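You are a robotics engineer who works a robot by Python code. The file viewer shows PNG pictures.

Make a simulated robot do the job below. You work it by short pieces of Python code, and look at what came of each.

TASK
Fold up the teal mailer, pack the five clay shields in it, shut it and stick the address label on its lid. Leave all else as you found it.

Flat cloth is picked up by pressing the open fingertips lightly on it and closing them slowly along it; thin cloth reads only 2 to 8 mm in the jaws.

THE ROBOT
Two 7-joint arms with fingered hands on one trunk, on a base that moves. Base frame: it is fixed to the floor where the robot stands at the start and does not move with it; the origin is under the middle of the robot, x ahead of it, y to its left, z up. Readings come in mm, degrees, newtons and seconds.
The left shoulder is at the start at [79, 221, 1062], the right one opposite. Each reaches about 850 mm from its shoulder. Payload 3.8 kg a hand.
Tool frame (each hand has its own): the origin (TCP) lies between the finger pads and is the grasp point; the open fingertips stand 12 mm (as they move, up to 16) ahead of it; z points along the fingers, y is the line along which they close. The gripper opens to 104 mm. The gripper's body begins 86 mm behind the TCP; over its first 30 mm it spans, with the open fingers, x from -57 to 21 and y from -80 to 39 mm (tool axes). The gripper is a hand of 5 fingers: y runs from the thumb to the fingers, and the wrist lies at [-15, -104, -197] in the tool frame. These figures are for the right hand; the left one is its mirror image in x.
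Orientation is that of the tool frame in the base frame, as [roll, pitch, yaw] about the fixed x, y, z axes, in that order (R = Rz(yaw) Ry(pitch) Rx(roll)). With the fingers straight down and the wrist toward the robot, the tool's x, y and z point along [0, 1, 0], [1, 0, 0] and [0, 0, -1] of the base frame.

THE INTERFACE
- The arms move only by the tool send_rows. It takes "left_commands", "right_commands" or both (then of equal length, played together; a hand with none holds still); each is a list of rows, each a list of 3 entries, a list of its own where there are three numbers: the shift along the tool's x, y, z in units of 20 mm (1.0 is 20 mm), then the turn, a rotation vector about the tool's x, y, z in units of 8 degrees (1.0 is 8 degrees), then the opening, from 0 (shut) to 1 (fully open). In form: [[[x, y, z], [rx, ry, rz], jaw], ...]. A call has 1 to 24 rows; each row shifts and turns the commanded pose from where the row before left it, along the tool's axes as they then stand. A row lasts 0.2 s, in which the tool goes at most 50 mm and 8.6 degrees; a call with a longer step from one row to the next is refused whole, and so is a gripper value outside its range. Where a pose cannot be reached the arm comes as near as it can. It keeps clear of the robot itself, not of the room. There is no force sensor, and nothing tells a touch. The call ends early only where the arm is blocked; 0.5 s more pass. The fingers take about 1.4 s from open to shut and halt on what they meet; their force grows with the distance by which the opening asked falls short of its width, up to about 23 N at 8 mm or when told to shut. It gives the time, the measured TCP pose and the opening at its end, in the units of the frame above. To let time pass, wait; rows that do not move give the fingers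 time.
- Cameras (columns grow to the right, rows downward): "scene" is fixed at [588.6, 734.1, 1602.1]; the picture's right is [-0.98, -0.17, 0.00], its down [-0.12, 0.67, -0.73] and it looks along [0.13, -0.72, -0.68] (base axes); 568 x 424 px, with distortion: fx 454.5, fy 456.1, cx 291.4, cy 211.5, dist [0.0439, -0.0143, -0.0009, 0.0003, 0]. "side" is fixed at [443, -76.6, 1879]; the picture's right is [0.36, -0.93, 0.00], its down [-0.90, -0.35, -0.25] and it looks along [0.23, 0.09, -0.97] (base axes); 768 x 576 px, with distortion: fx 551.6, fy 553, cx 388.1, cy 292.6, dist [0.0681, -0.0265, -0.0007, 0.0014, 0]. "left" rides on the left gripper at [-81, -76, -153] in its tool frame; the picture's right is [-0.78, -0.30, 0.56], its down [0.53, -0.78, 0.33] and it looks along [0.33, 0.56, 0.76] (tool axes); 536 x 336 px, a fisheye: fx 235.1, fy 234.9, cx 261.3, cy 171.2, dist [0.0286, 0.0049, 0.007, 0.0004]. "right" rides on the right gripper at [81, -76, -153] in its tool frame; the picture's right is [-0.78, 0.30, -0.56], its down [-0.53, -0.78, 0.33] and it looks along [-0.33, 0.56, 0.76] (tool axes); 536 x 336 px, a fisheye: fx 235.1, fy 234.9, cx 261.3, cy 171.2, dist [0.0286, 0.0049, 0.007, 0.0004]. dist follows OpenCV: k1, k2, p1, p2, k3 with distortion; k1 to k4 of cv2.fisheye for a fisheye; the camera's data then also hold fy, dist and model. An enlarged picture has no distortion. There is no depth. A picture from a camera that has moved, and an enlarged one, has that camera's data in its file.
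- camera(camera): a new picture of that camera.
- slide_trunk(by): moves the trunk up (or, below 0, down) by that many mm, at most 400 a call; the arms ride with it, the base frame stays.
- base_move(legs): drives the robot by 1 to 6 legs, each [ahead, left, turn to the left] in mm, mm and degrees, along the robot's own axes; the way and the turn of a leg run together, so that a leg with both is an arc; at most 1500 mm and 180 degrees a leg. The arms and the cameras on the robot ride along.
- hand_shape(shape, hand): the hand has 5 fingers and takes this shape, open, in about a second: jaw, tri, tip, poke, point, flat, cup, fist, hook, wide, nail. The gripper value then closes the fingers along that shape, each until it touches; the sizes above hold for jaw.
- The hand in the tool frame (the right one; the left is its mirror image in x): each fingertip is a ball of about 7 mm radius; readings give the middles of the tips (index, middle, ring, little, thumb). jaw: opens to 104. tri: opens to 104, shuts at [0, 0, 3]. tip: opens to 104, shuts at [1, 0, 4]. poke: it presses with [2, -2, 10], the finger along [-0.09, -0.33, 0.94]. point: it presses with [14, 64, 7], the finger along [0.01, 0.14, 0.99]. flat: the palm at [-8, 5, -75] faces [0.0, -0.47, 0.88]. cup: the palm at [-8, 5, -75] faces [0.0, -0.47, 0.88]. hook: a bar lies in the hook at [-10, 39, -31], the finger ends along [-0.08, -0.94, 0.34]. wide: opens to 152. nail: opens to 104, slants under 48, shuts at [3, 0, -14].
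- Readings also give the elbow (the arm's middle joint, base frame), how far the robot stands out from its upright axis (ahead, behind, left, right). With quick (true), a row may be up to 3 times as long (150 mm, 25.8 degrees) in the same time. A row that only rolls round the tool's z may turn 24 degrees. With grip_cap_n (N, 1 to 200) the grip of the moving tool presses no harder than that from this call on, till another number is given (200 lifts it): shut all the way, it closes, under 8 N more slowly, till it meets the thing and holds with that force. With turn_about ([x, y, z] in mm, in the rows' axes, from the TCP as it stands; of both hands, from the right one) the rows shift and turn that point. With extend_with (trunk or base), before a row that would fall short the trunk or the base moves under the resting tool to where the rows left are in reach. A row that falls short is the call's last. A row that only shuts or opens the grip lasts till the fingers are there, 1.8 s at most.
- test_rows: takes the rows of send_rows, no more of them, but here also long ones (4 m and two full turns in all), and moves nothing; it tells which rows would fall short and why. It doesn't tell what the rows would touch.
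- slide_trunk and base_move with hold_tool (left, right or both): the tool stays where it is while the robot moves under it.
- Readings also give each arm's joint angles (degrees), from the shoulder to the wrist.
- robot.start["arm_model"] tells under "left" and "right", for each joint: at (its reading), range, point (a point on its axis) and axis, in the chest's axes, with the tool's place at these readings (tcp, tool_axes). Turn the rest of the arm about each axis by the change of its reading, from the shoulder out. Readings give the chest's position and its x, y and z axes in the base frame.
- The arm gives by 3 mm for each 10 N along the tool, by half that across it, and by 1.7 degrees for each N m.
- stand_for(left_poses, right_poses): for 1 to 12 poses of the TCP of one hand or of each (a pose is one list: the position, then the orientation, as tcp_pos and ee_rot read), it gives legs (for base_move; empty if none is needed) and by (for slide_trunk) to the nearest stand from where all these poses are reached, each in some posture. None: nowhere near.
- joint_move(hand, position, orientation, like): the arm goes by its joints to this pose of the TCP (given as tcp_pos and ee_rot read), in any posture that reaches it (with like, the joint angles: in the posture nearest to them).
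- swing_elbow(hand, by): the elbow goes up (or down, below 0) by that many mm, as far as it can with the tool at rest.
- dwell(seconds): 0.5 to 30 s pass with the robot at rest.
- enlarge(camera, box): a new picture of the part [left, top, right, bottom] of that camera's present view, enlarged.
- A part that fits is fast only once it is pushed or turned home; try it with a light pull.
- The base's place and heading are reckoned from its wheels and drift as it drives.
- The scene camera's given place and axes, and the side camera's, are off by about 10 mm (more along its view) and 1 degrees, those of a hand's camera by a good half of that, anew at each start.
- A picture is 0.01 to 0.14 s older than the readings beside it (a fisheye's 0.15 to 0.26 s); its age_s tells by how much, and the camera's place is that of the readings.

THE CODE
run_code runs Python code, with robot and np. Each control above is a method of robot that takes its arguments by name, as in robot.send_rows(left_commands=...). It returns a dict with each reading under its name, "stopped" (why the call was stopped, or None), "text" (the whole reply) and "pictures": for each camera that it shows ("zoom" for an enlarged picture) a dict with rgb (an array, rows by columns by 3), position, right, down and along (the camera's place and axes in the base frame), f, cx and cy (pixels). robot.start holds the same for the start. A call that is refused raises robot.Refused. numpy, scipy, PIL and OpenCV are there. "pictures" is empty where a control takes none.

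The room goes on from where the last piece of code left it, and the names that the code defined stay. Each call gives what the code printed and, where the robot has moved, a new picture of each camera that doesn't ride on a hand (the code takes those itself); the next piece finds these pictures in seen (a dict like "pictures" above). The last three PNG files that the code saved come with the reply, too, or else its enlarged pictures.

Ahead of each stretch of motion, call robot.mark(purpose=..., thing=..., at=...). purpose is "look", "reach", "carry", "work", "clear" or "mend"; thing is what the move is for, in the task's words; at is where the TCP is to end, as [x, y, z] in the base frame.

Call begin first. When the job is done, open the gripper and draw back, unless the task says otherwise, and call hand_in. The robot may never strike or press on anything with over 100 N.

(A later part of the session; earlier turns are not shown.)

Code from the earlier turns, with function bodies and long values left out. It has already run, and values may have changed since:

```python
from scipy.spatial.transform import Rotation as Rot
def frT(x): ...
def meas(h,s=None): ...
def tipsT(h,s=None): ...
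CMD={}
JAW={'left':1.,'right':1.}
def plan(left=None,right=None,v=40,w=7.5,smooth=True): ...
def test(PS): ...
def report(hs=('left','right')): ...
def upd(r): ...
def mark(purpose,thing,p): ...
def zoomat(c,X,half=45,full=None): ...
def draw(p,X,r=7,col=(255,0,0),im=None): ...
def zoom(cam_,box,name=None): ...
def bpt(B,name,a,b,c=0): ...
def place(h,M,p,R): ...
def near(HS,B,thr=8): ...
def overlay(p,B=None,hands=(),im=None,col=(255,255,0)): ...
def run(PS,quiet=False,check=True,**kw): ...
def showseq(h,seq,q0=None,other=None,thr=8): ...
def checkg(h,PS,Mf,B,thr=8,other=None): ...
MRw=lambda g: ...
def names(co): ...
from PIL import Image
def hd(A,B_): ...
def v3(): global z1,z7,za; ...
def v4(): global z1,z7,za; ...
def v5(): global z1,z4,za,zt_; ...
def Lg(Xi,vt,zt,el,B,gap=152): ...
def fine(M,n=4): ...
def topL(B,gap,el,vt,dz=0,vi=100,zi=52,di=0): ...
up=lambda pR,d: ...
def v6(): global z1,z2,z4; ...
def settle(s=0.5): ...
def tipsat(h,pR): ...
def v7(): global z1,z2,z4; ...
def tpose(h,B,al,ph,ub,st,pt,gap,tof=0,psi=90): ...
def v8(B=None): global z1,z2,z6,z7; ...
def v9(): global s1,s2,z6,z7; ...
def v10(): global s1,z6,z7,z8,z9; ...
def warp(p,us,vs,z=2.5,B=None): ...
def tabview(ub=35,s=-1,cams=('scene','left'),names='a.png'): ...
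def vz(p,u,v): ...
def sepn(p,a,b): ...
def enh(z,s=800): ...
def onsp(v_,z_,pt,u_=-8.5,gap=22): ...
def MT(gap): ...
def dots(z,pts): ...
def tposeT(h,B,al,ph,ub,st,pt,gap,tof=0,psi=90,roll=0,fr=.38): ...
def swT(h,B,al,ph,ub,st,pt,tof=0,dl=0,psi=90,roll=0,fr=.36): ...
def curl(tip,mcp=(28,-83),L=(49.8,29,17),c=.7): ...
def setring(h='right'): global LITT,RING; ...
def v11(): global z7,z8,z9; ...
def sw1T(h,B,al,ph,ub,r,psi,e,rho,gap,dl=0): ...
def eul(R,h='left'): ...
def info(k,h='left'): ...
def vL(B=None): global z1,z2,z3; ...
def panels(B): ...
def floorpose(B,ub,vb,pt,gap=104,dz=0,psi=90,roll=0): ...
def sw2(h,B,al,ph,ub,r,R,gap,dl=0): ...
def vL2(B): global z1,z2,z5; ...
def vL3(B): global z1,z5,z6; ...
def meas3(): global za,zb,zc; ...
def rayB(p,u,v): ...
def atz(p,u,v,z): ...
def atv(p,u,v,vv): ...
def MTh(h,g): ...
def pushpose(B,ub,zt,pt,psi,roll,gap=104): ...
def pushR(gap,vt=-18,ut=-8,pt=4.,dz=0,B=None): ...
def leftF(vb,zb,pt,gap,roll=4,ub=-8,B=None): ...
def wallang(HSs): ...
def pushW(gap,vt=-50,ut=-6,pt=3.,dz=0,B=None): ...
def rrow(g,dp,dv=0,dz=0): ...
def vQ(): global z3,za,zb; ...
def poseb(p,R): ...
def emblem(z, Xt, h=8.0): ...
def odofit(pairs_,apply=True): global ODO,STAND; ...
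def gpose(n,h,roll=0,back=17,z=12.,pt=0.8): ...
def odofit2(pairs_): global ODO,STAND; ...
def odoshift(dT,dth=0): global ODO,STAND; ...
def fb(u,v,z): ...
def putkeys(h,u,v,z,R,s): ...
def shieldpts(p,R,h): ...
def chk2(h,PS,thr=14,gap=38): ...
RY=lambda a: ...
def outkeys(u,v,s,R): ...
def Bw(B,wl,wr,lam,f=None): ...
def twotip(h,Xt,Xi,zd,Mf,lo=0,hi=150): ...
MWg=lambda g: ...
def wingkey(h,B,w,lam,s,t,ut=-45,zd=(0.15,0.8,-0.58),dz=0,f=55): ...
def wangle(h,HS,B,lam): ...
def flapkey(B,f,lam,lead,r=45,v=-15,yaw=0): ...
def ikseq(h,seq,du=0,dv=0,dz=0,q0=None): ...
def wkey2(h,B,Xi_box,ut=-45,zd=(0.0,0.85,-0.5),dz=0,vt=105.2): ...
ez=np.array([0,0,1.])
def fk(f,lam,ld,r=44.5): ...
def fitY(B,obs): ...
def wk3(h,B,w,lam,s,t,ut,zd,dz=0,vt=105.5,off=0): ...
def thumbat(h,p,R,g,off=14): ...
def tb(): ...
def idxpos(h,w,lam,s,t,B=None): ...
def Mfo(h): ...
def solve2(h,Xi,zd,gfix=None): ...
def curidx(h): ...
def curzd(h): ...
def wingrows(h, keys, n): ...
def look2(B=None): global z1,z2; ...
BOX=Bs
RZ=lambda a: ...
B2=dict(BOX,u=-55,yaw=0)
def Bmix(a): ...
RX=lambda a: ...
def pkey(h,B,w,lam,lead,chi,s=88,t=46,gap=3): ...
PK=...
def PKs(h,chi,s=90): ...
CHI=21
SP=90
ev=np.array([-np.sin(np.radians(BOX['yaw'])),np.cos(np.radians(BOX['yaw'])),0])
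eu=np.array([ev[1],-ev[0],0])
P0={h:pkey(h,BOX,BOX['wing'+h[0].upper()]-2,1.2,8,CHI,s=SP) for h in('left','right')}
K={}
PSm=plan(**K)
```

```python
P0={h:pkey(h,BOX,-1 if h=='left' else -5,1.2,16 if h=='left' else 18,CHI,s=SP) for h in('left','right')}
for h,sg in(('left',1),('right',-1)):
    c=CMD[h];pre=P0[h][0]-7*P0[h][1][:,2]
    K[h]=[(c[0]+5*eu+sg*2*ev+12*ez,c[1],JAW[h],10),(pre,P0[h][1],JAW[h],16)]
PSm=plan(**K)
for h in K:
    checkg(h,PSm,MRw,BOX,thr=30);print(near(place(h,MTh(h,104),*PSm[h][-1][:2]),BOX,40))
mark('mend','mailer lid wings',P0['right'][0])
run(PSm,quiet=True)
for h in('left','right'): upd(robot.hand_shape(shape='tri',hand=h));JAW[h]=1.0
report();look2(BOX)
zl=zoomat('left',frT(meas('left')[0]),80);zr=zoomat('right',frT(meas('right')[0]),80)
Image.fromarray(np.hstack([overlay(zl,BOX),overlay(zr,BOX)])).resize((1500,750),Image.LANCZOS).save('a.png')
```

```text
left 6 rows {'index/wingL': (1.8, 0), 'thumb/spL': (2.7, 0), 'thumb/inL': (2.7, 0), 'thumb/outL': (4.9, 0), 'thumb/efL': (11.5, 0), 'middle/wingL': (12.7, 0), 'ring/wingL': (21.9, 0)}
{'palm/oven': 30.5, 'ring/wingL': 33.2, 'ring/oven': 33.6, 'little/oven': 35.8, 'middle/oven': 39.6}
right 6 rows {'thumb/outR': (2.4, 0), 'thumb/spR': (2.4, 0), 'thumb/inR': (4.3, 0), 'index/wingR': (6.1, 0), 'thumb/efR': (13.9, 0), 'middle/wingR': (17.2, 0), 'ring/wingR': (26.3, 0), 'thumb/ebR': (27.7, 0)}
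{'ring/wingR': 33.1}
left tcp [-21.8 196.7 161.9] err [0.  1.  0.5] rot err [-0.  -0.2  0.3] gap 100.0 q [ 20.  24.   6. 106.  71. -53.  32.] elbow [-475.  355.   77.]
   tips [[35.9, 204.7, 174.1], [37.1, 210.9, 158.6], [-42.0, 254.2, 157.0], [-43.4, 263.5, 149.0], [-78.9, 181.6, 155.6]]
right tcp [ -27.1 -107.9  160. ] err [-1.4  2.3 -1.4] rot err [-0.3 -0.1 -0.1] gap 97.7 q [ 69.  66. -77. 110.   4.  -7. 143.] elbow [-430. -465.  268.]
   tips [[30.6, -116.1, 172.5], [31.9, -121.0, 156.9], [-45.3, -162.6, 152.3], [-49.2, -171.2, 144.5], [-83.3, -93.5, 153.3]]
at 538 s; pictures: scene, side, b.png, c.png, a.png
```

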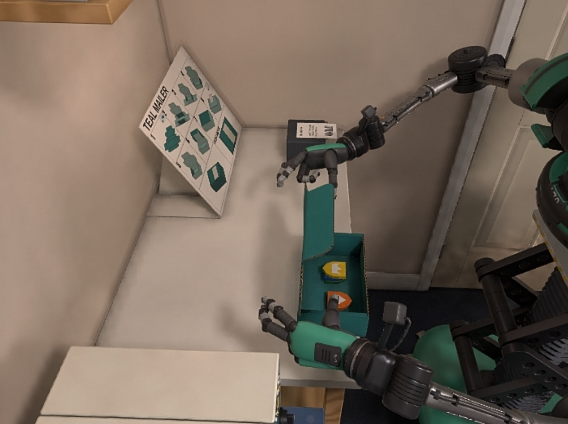

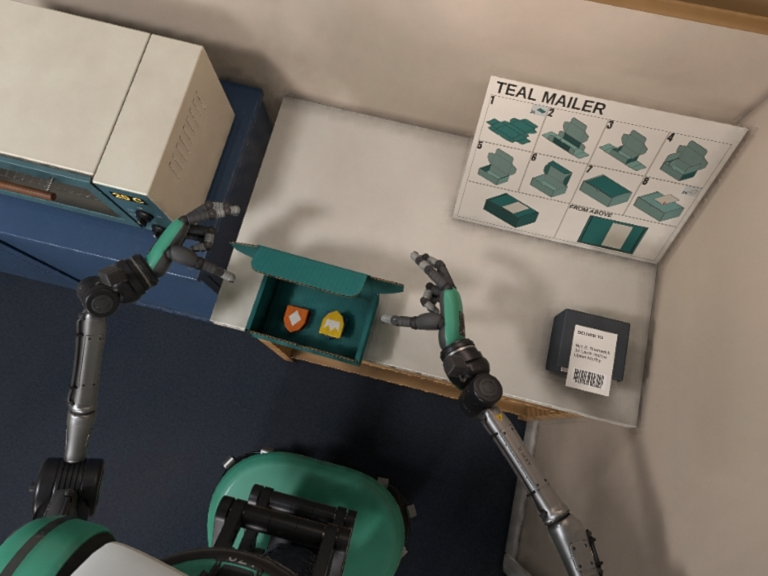

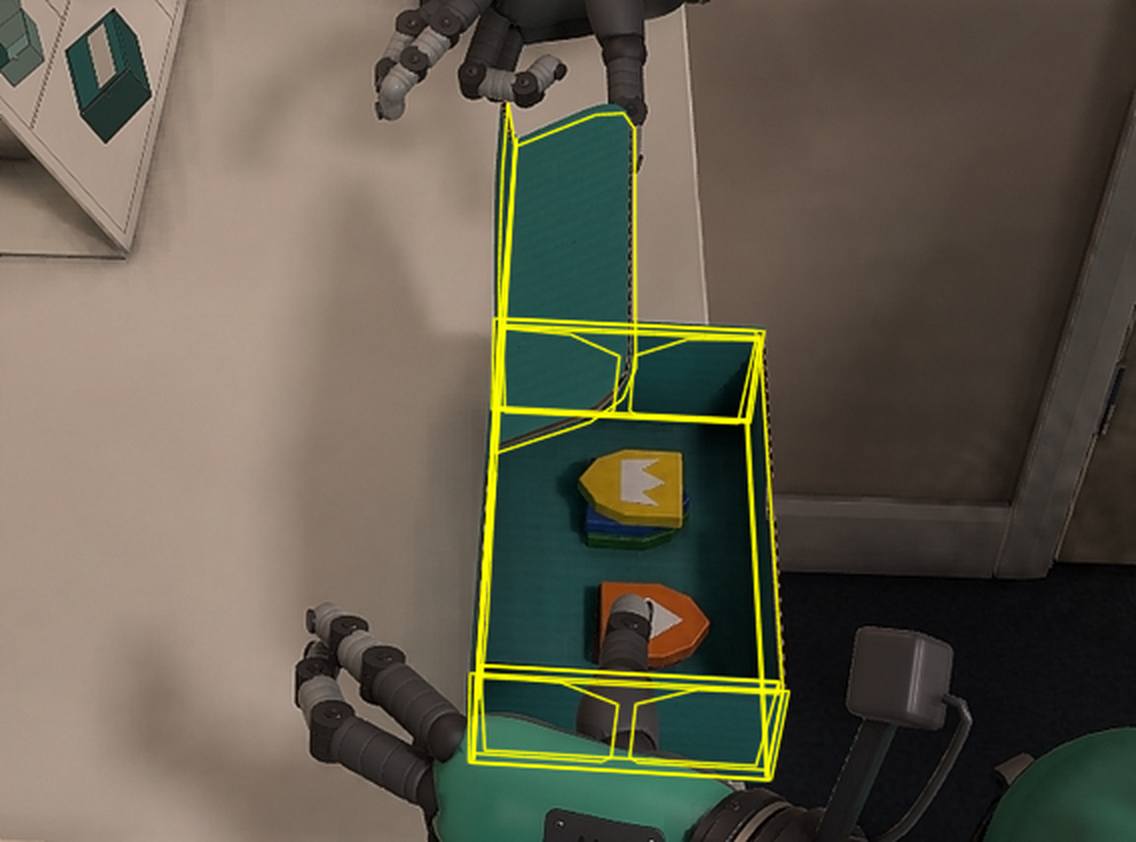

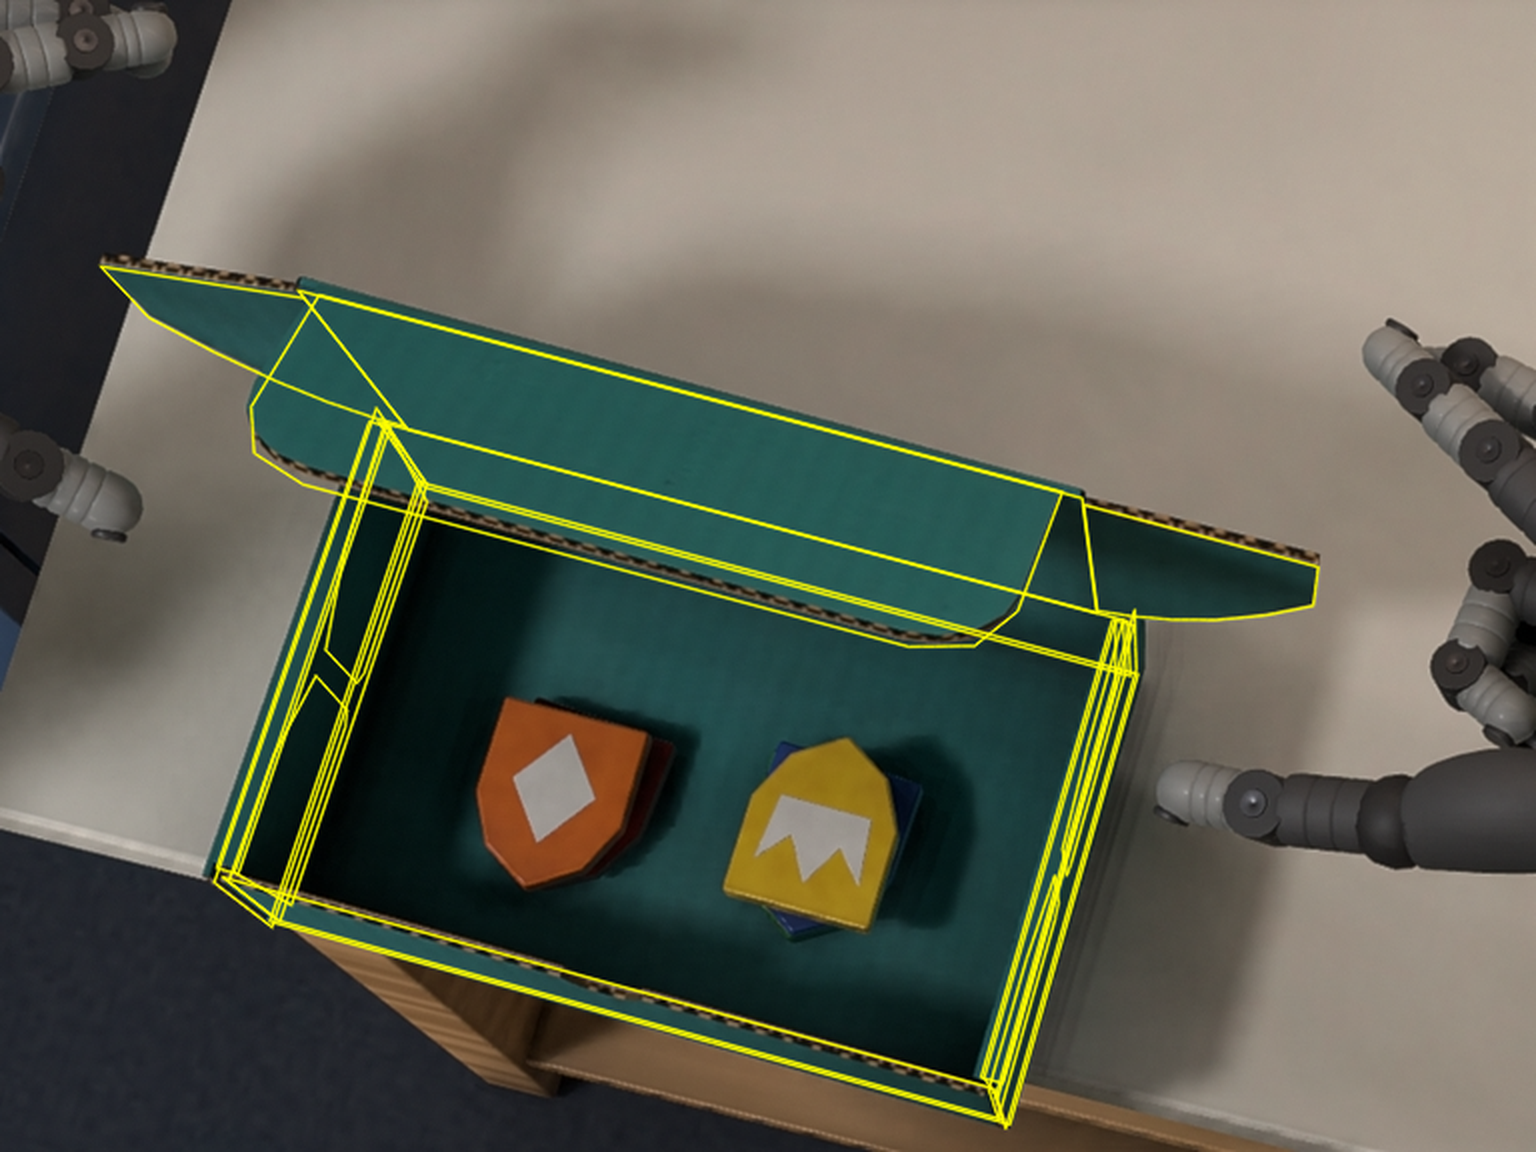

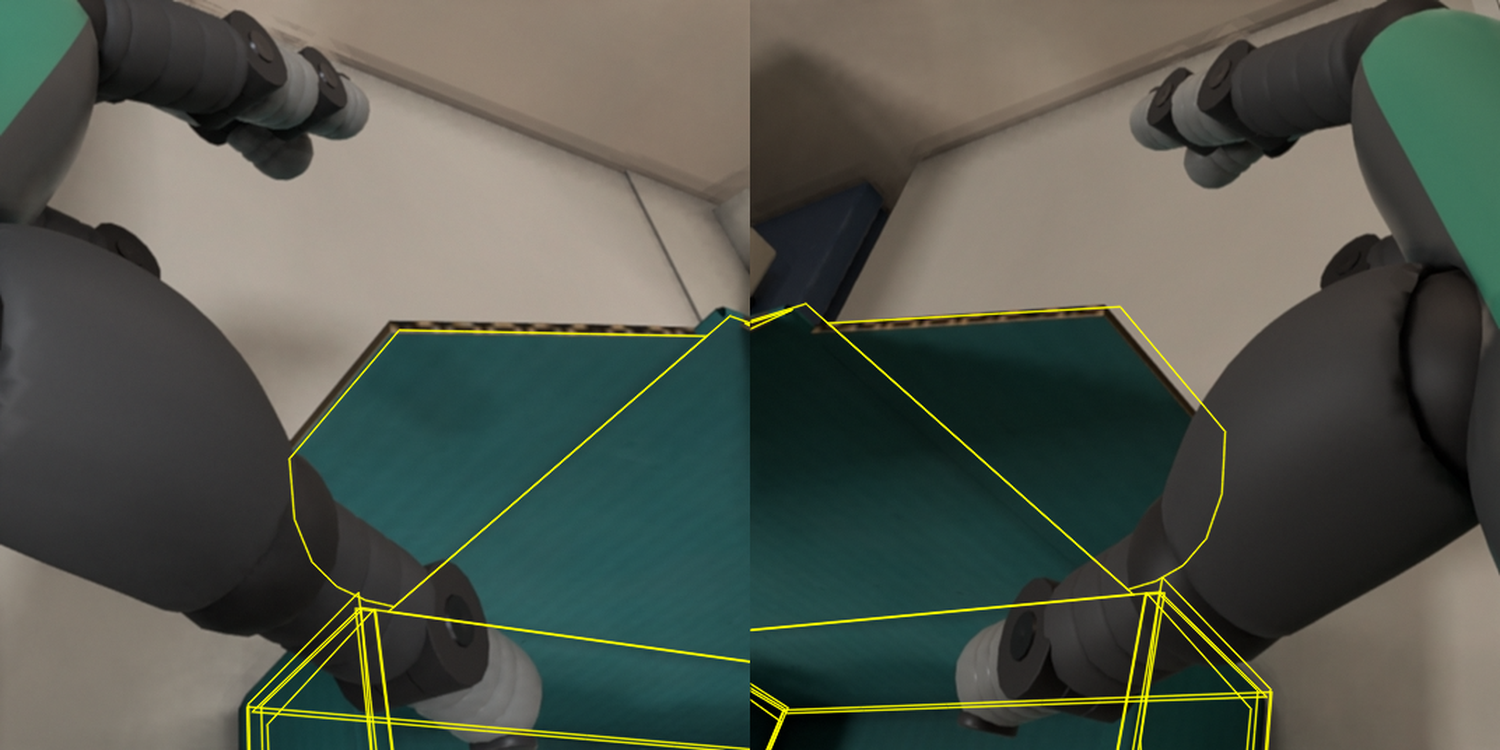

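```python
settle(0.5);report();z1=zoom('side',[175,185,455,395]);im=z1['rgb'].copy()
for h in('left','right'):
    for t_ in tipsT(h)[[0,4]]: draw(z1,frT(t_),7.3,(255,255,0),im)
Image.fromarray(im).resize((1536,1152),Image.LANCZOS).save('c.png')
z2=zoom('scene',[245,150,395,340]);im=z2['rgb'].copy()
for h in('left','right'):
    for t_ in tipsT(h)[[0,1,4]]: draw(z2,frT(t_),7.3,(255,255,0),im)
Image.fromarray(im).resize((im.shape[1]*2,im.shape[0]*2),Image.LANCZOS).save('b.png')
zl=zoomat('left',frT(meas('left')[0]),80);zr=zoomat('right',frT(meas('right')[0]),80);o=[]
for h,z in(('left',zl),('right',zr)):
    im=overlay(z,BOX)
    for t_ in tipsT(h)[[0,1,4]]: draw(z,frT(t_),7.3,(255,0,0),im)
    o.append(im)
Image.fromarray(np.hstack(o)).resize((1500,750),Image.LANCZOS).save('a.png')
```

```text
left tcp [-21.8 196.7 161.9] err [0.  1.  0.5] rot err [-0.  -0.2  0.3] gap 100.0 q [ 20.  24.   6. 106.  71. -53.  32.] elbow [-475.  355.   77.]
   tips [[35.9, 204.7, 174.1], [37.1, 210.9, 158.6], [-42.0, 254.2, 157.0], [-43.4, 263.5, 149.0], [-78.9, 181.6, 155.6]]
right tcp [ -27.  -107.9  160. ] err [-1.3  2.3 -1.4] rot err [-0.3 -0.1 -0.1] gap 97.4 q [ 69.  66. -77. 110.   4.  -7. 143.] elbow [-430. -465.  268.]
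   tips [[29.9, -115.0, 174.4], [32.8, -120.2, 158.4], [-46.8, -165.2, 155.4], [-49.0, -174.2, 146.9], [-83.2, -93.5, 153.3]]
at 543 s; pictures: scene, side, c.png, b.png, a.png
```

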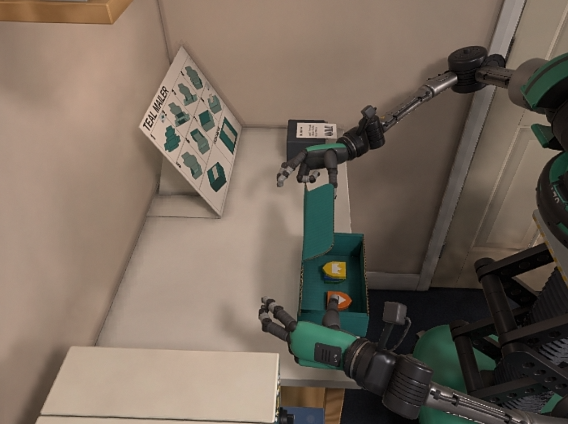

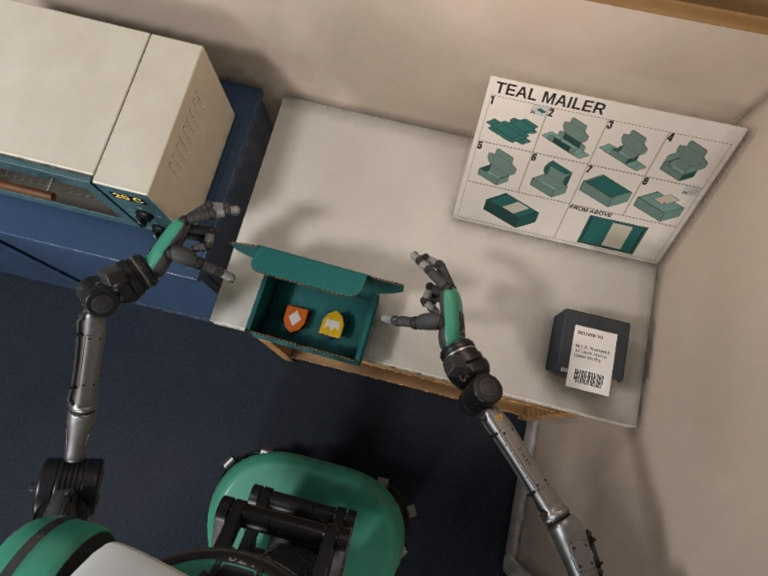

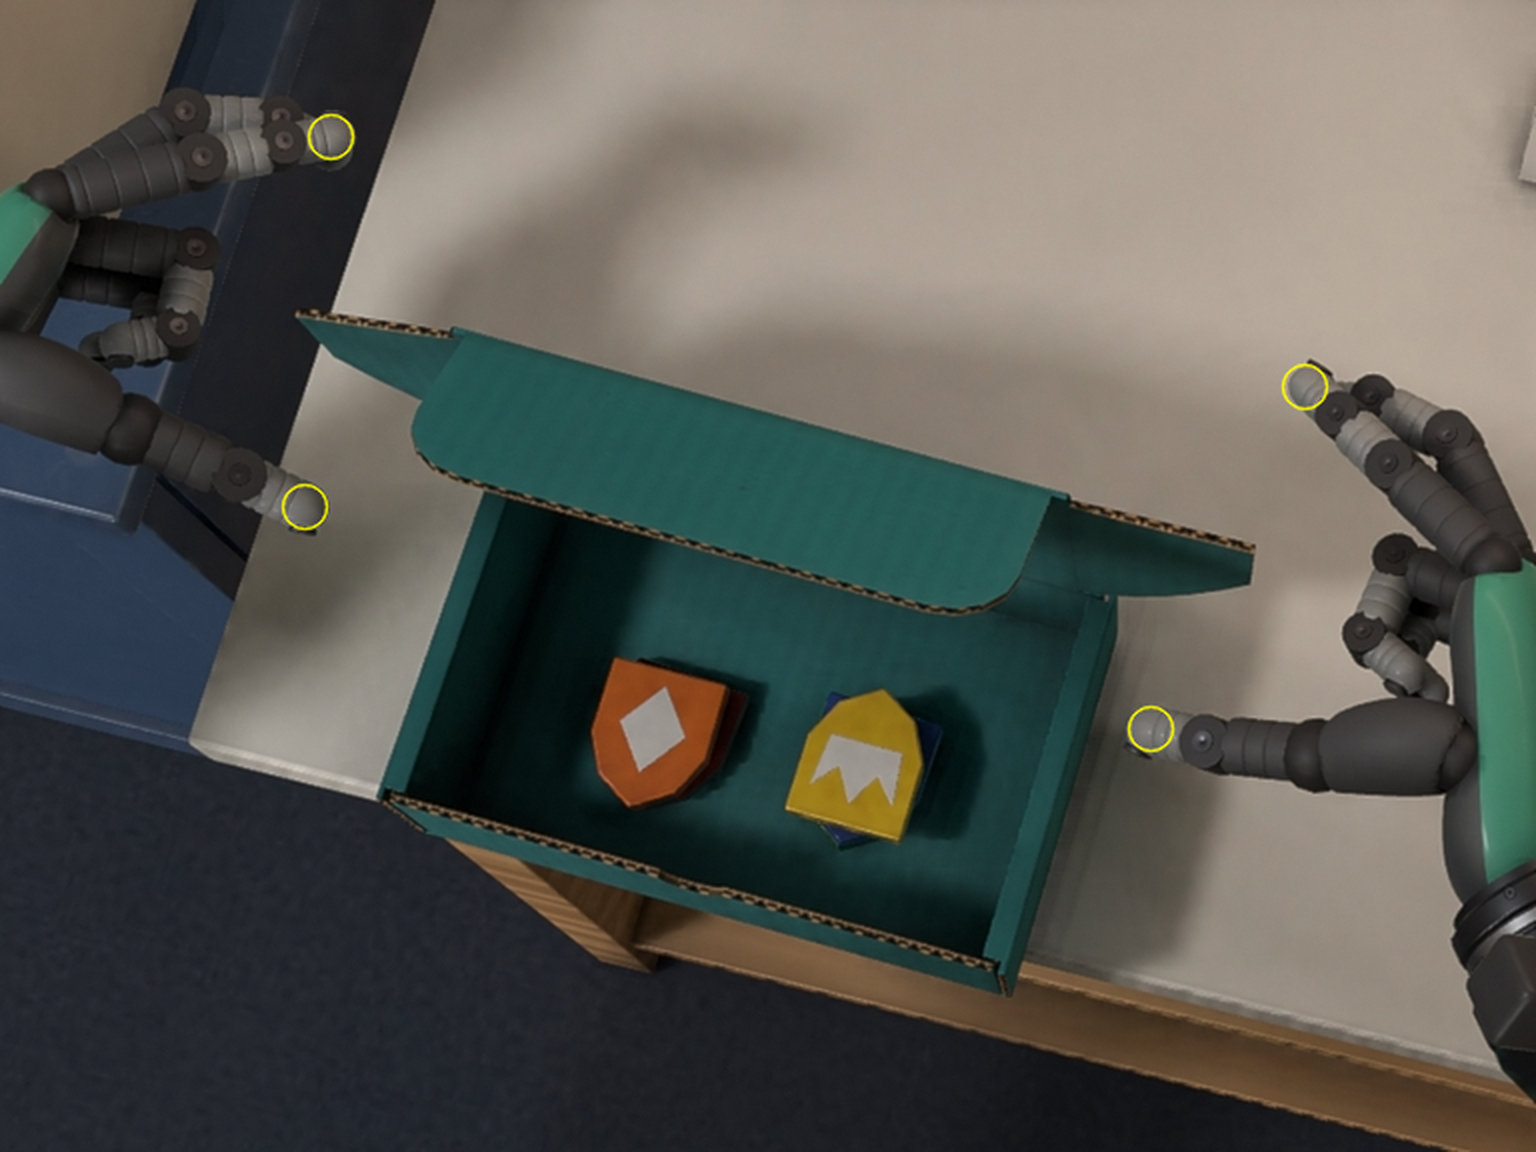

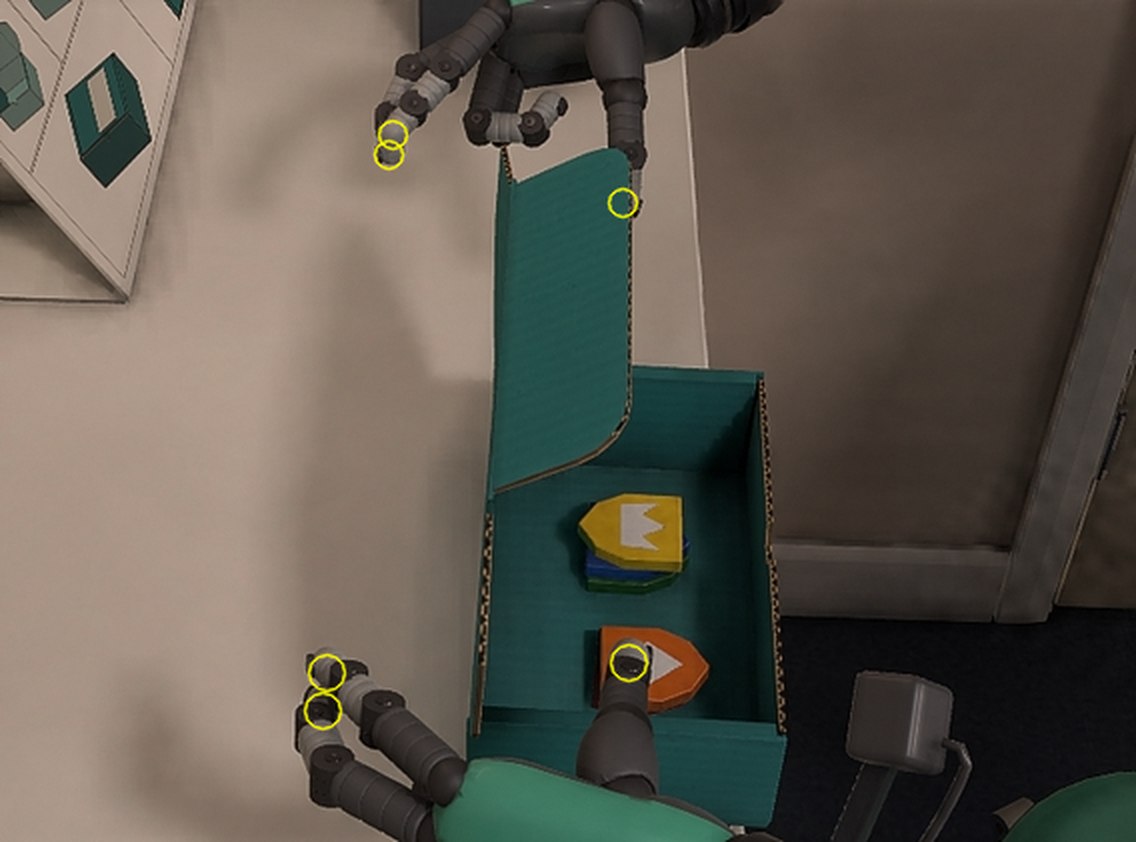

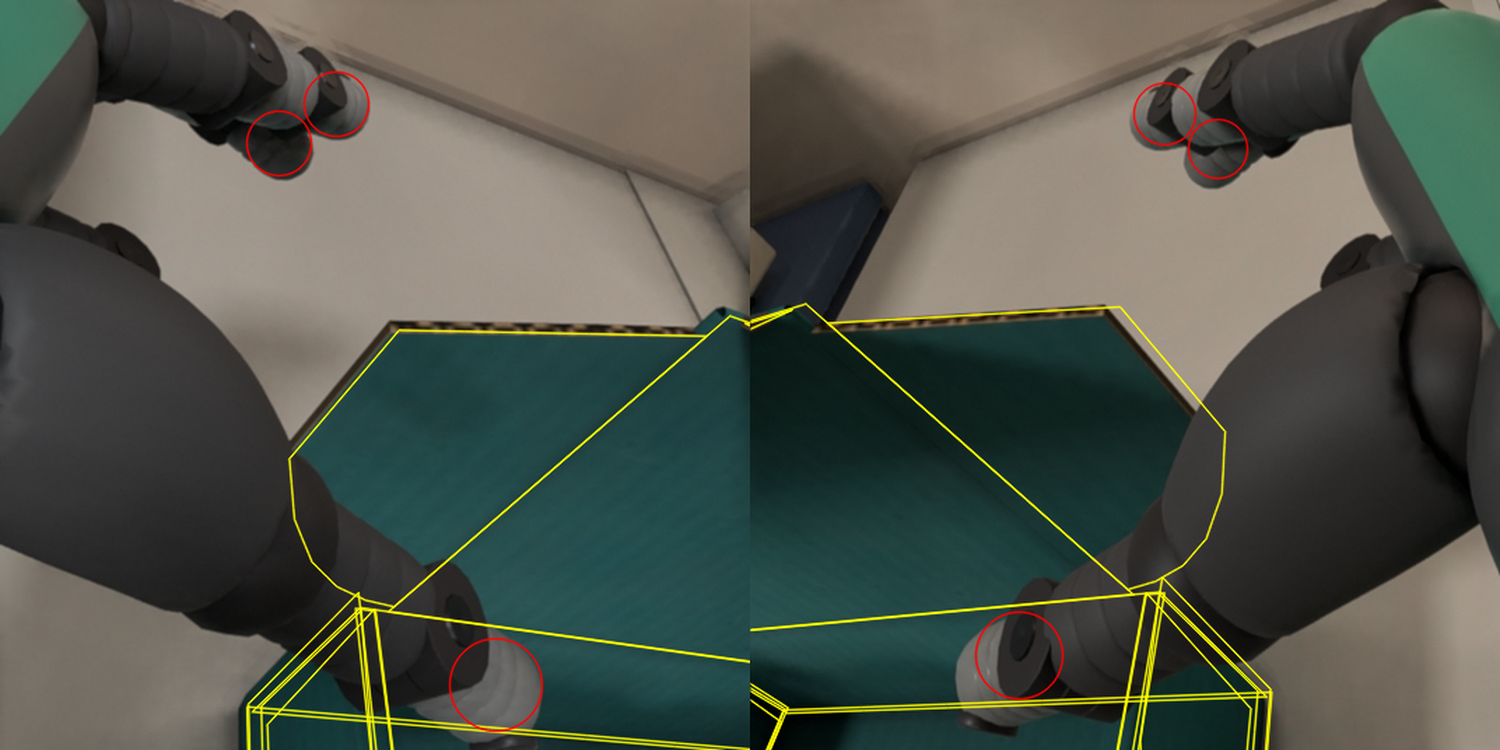

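```python
TP=44
P0={h:pkey(h,BOX,-1 if h=='left' else -5,1.2,16 if h=='left' else 18,CHI,s=SP,t=TP) for h in('left','right')}
PSn={}
for h in P0:
    c=CMD[h];tg=P0[h][0]+1.5*P0[h][1][:,1]
    PSn[h]=[(c[0]+(tg-c[0])*a,P0[h][1],g/104) for a,g in[(.2,89),(.45,74),(.7,59),(.9,44),(1,29),(1,14),(1,0)]]
mark('reach','mailer lid wings',PSn['right'][-1][0])
run(PSn,quiet=True,grip_cap_n=200);settle(0.5);report();look2()
zl=zoomat('left',frT(meas('left')[0]),60);zr=zoomat('right',frT(meas('right')[0]),60)
Image.fromarray(np.hstack([np.array(enh(zl,700)),np.array(enh(zr,700))])).save('a.png')
```

```text
left tcp [-19.5 188.2 159. ] err [-0.7  0.6 -0.1] rot err [-0.  -0.2  0.3] gap 4.8 q [ 20.  23.   5. 105.  70. -52.  33.] elbow [-474.  352.   75.]
   tips [[-12.1, 184.2, 166.9], [-12.2, 190.9, 153.3], [-38.9, 256.5, 157.3], [-42.1, 263.7, 148.0], [-24.5, 185.5, 160.0]]
right tcp [ -23.9 -101.9  157.3] err [-1.3  0.2 -1.9] rot err [-0.4 -0.1  0. ] gap 0.0 q [ 69.  65. -77. 109.   4.  -7. 143.] elbow [-426. -465.  266.]
   tips [[-19.2, -94.6, 166.9], [-17.6, -104.7, 144.7], [-43.6, -170.0, 155.9], [-46.7, -178.3, 146.9], [-29.5, -98.2, 155.3]]
at 548 s; pictures: scene, side, b.png, c.png, a.png
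```

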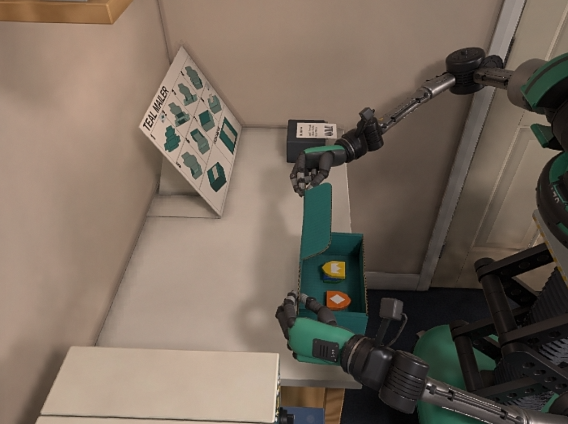

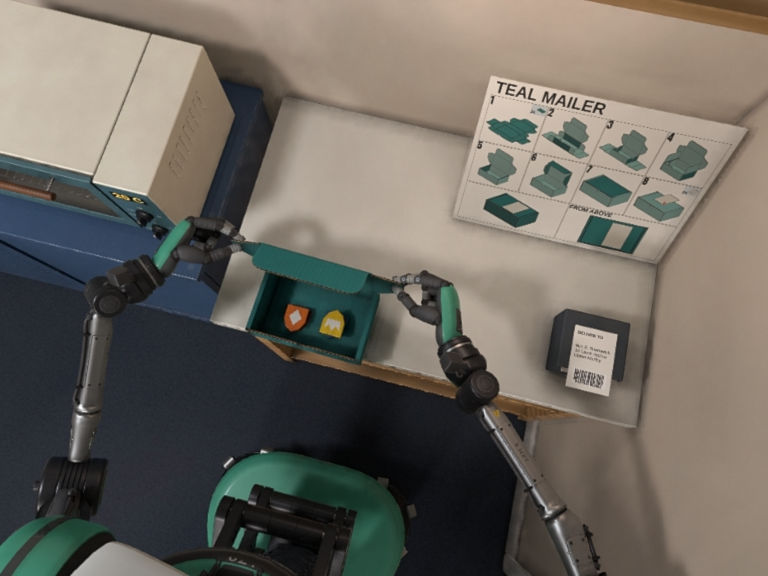

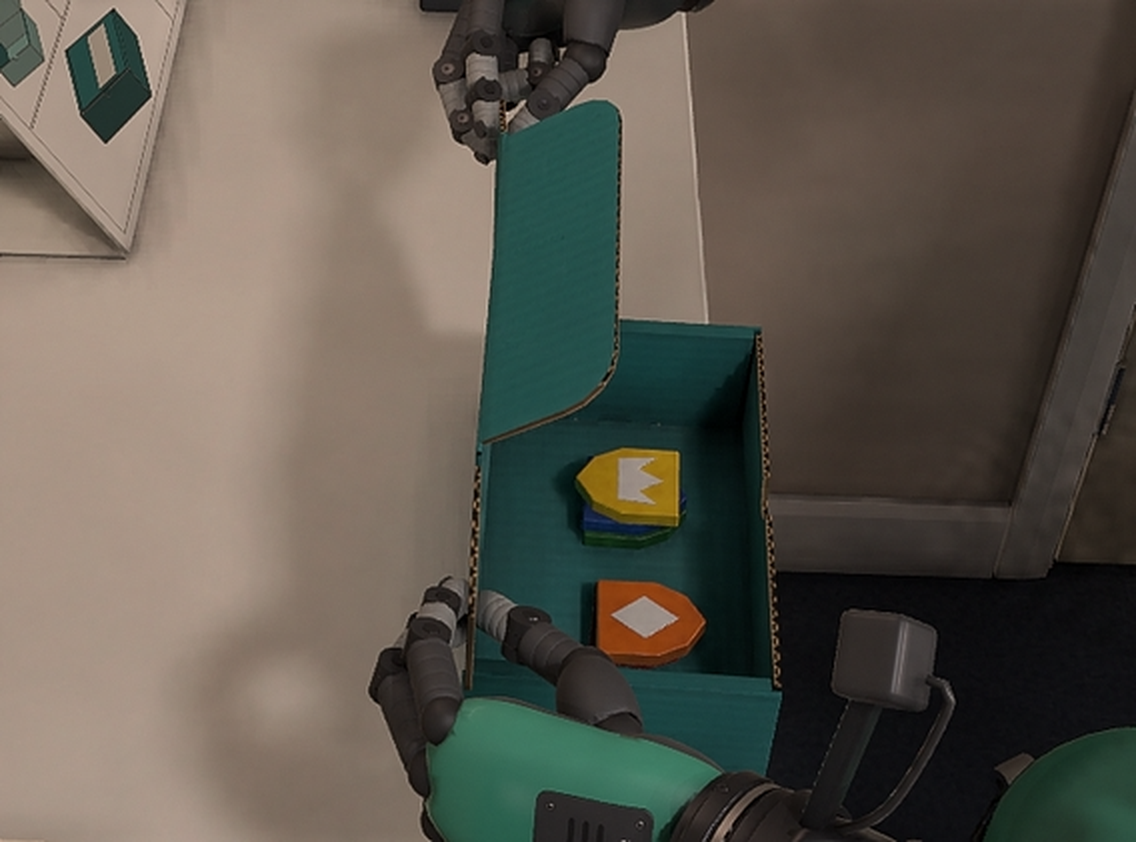

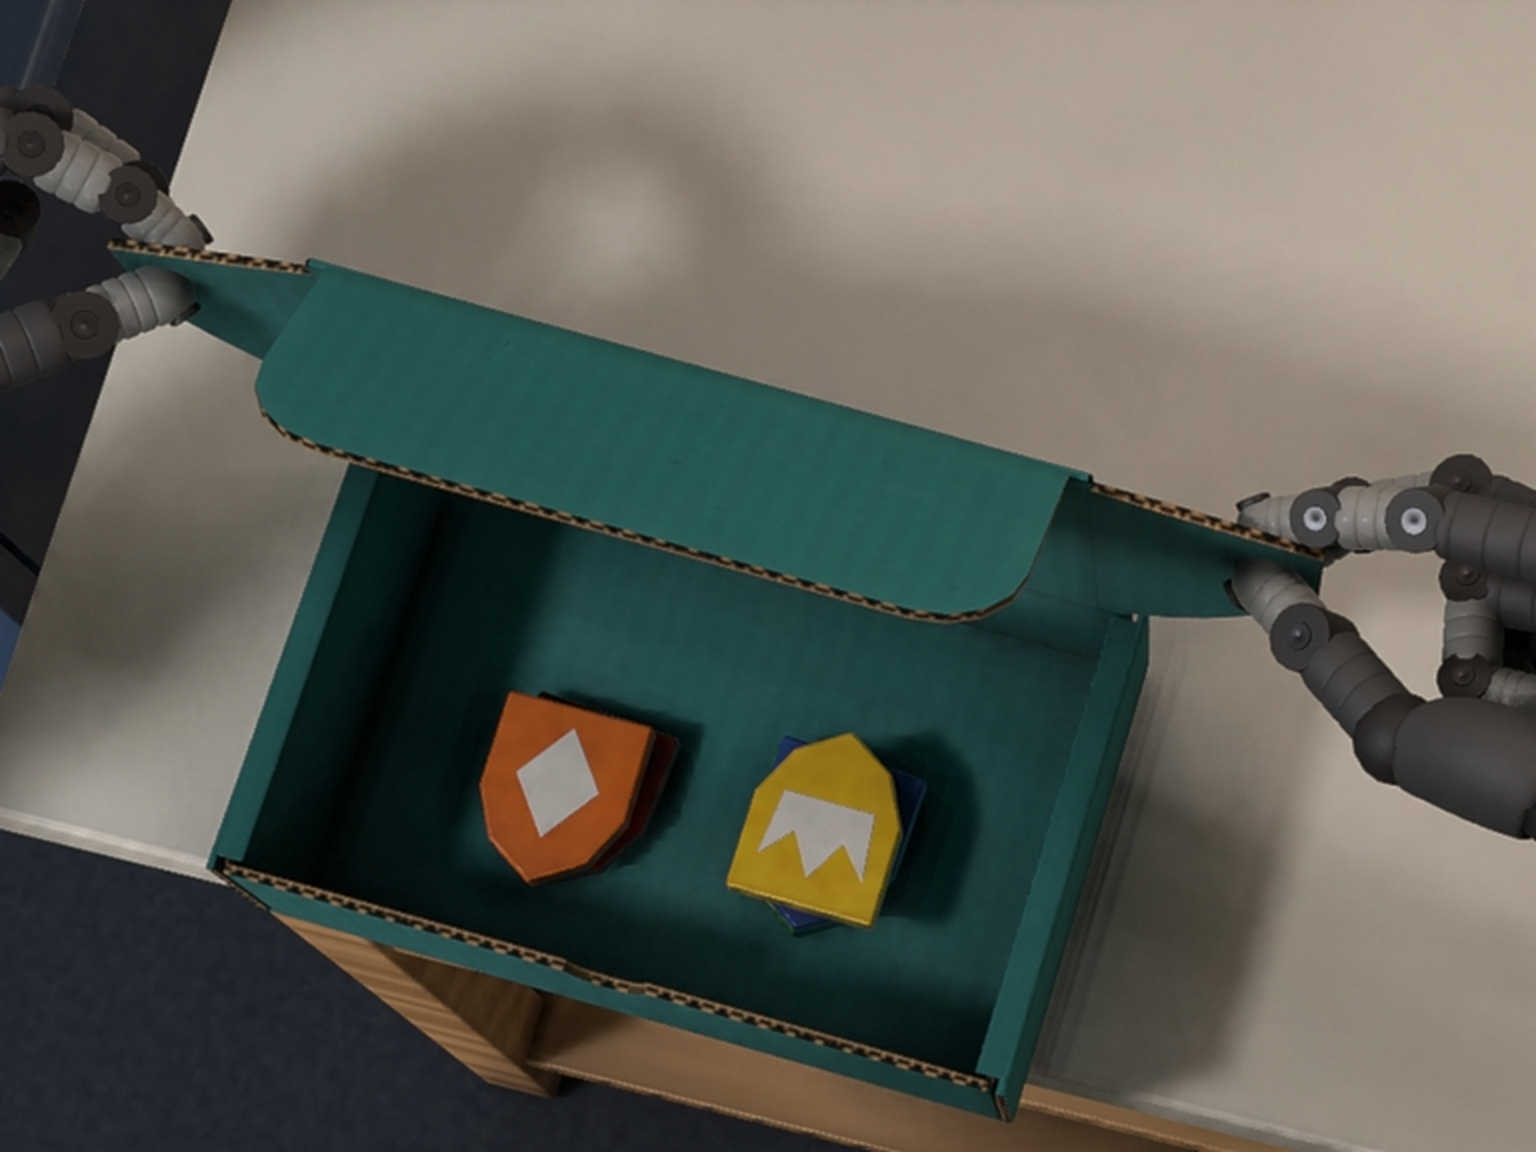

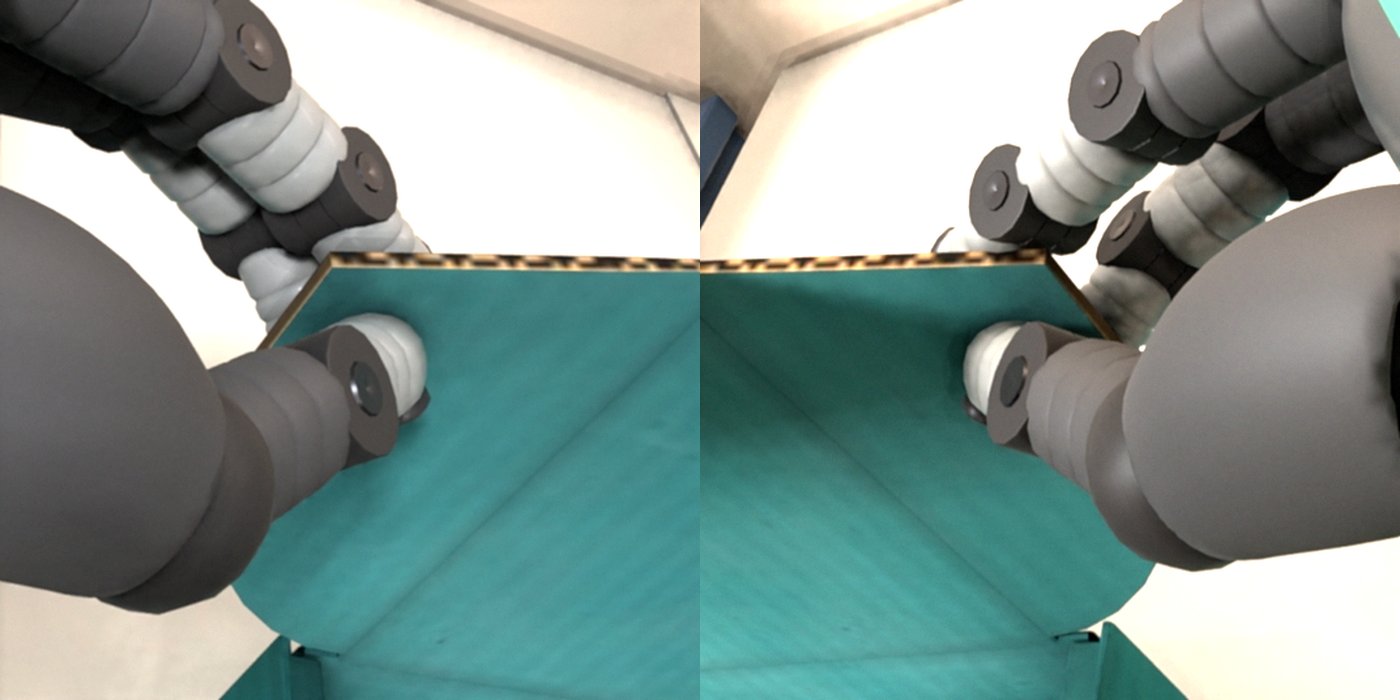

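```python
BOX=dict(BOX,u=BOX['u']+1.2,v=BOX['v']-0.5)
Bstart=dict(BOX)
def pk2(h,w,lam,phi,du,dyaw=0,t=TP,s=SP,dv=0):
    B_=dict(Bstart,u=Bstart['u']+du,yaw=Bstart['yaw']+dyaw);k=pkey(h,B_,w,lam,phi-w,CHI,s=s,t=t)
    return k[0]+1.5*k[1][:,1]+np.array([0,(-1 if h=='left' else 1)*dv,0]),k[1],k[2],k[3]
K={h:[(*pk2(h,10,0,24,3,dv=1.5)[:2],0,5),(*pk2(h,22,0,33,9,dv=2.5)[:2],0,5),(*pk2(h,34,0,42,15,dv=2.5)[:2],0,5)] for h in P0}
PSo=plan(**K,w=5)
for h in K: print(np.round(CMD[h][0],1),np.round([p[0] for p in PSo[h]],1).tolist())
mark('work','mailer lid wings',PSo['right'][-1][0])
run(PSo,quiet=True);report();look2(pk2('left',34,0,42,15)[3])
```

```text
[-18.8 187.7 159.1] [[-19.6, 187.0, 159.1], [-21.1, 185.8, 159.1], [-22.7, 184.3, 159.1], [-24.5, 182.7, 159.1], [-26.0, 180.8, 159.1], [-27.4, 178.7, 159.1], [-27.9, 177.7, 159.1]]
[ -22.6 -102.2  159.2] [[-24.4, -102.0, 159.2], [-27.1, -101.2, 159.2], [-29.3, -100.1, 159.1], [-31.1, -98.0, 159.1], [-32.6, -95.7, 159.1], [-34.0, -93.2, 159.1], [-34.6, -92.0, 159.1]]
left tcp [-26.9 182.5 159.1] err [ 1.   4.9 -0. ] rot err [ 0.1 -0.3  0.5] gap 4.7 q [ 11.  11.   0. 124.  16. -49.  73.] elbow [-516.  289.   46.]
   tips [[-18.2, 182.6, 166.7], [-20.7, 188.3, 151.0], [-75.9, 233.9, 158.2], [-81.1, 238.7, 149.2], [-30.2, 179.1, 160.1]]
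right tcp [-36.2 -94.7 158.5] err [-1.6 -2.7 -0.6] rot err [-0.   0.1 -0.3] gap 0.0 q [ 55.  56. -65. 125.  -8. -57. 152.] elbow [-419. -440.  212.]
   tips [[-27.6, -94.4, 163.4], [-31.0, -98.8, 148.2], [-87.3, -143.8, 158.0], [-94.6, -149.1, 149.1], [-39.7, -89.4, 156.7]]
at 550 s; pictures: scene, side, b.png, c.png
```

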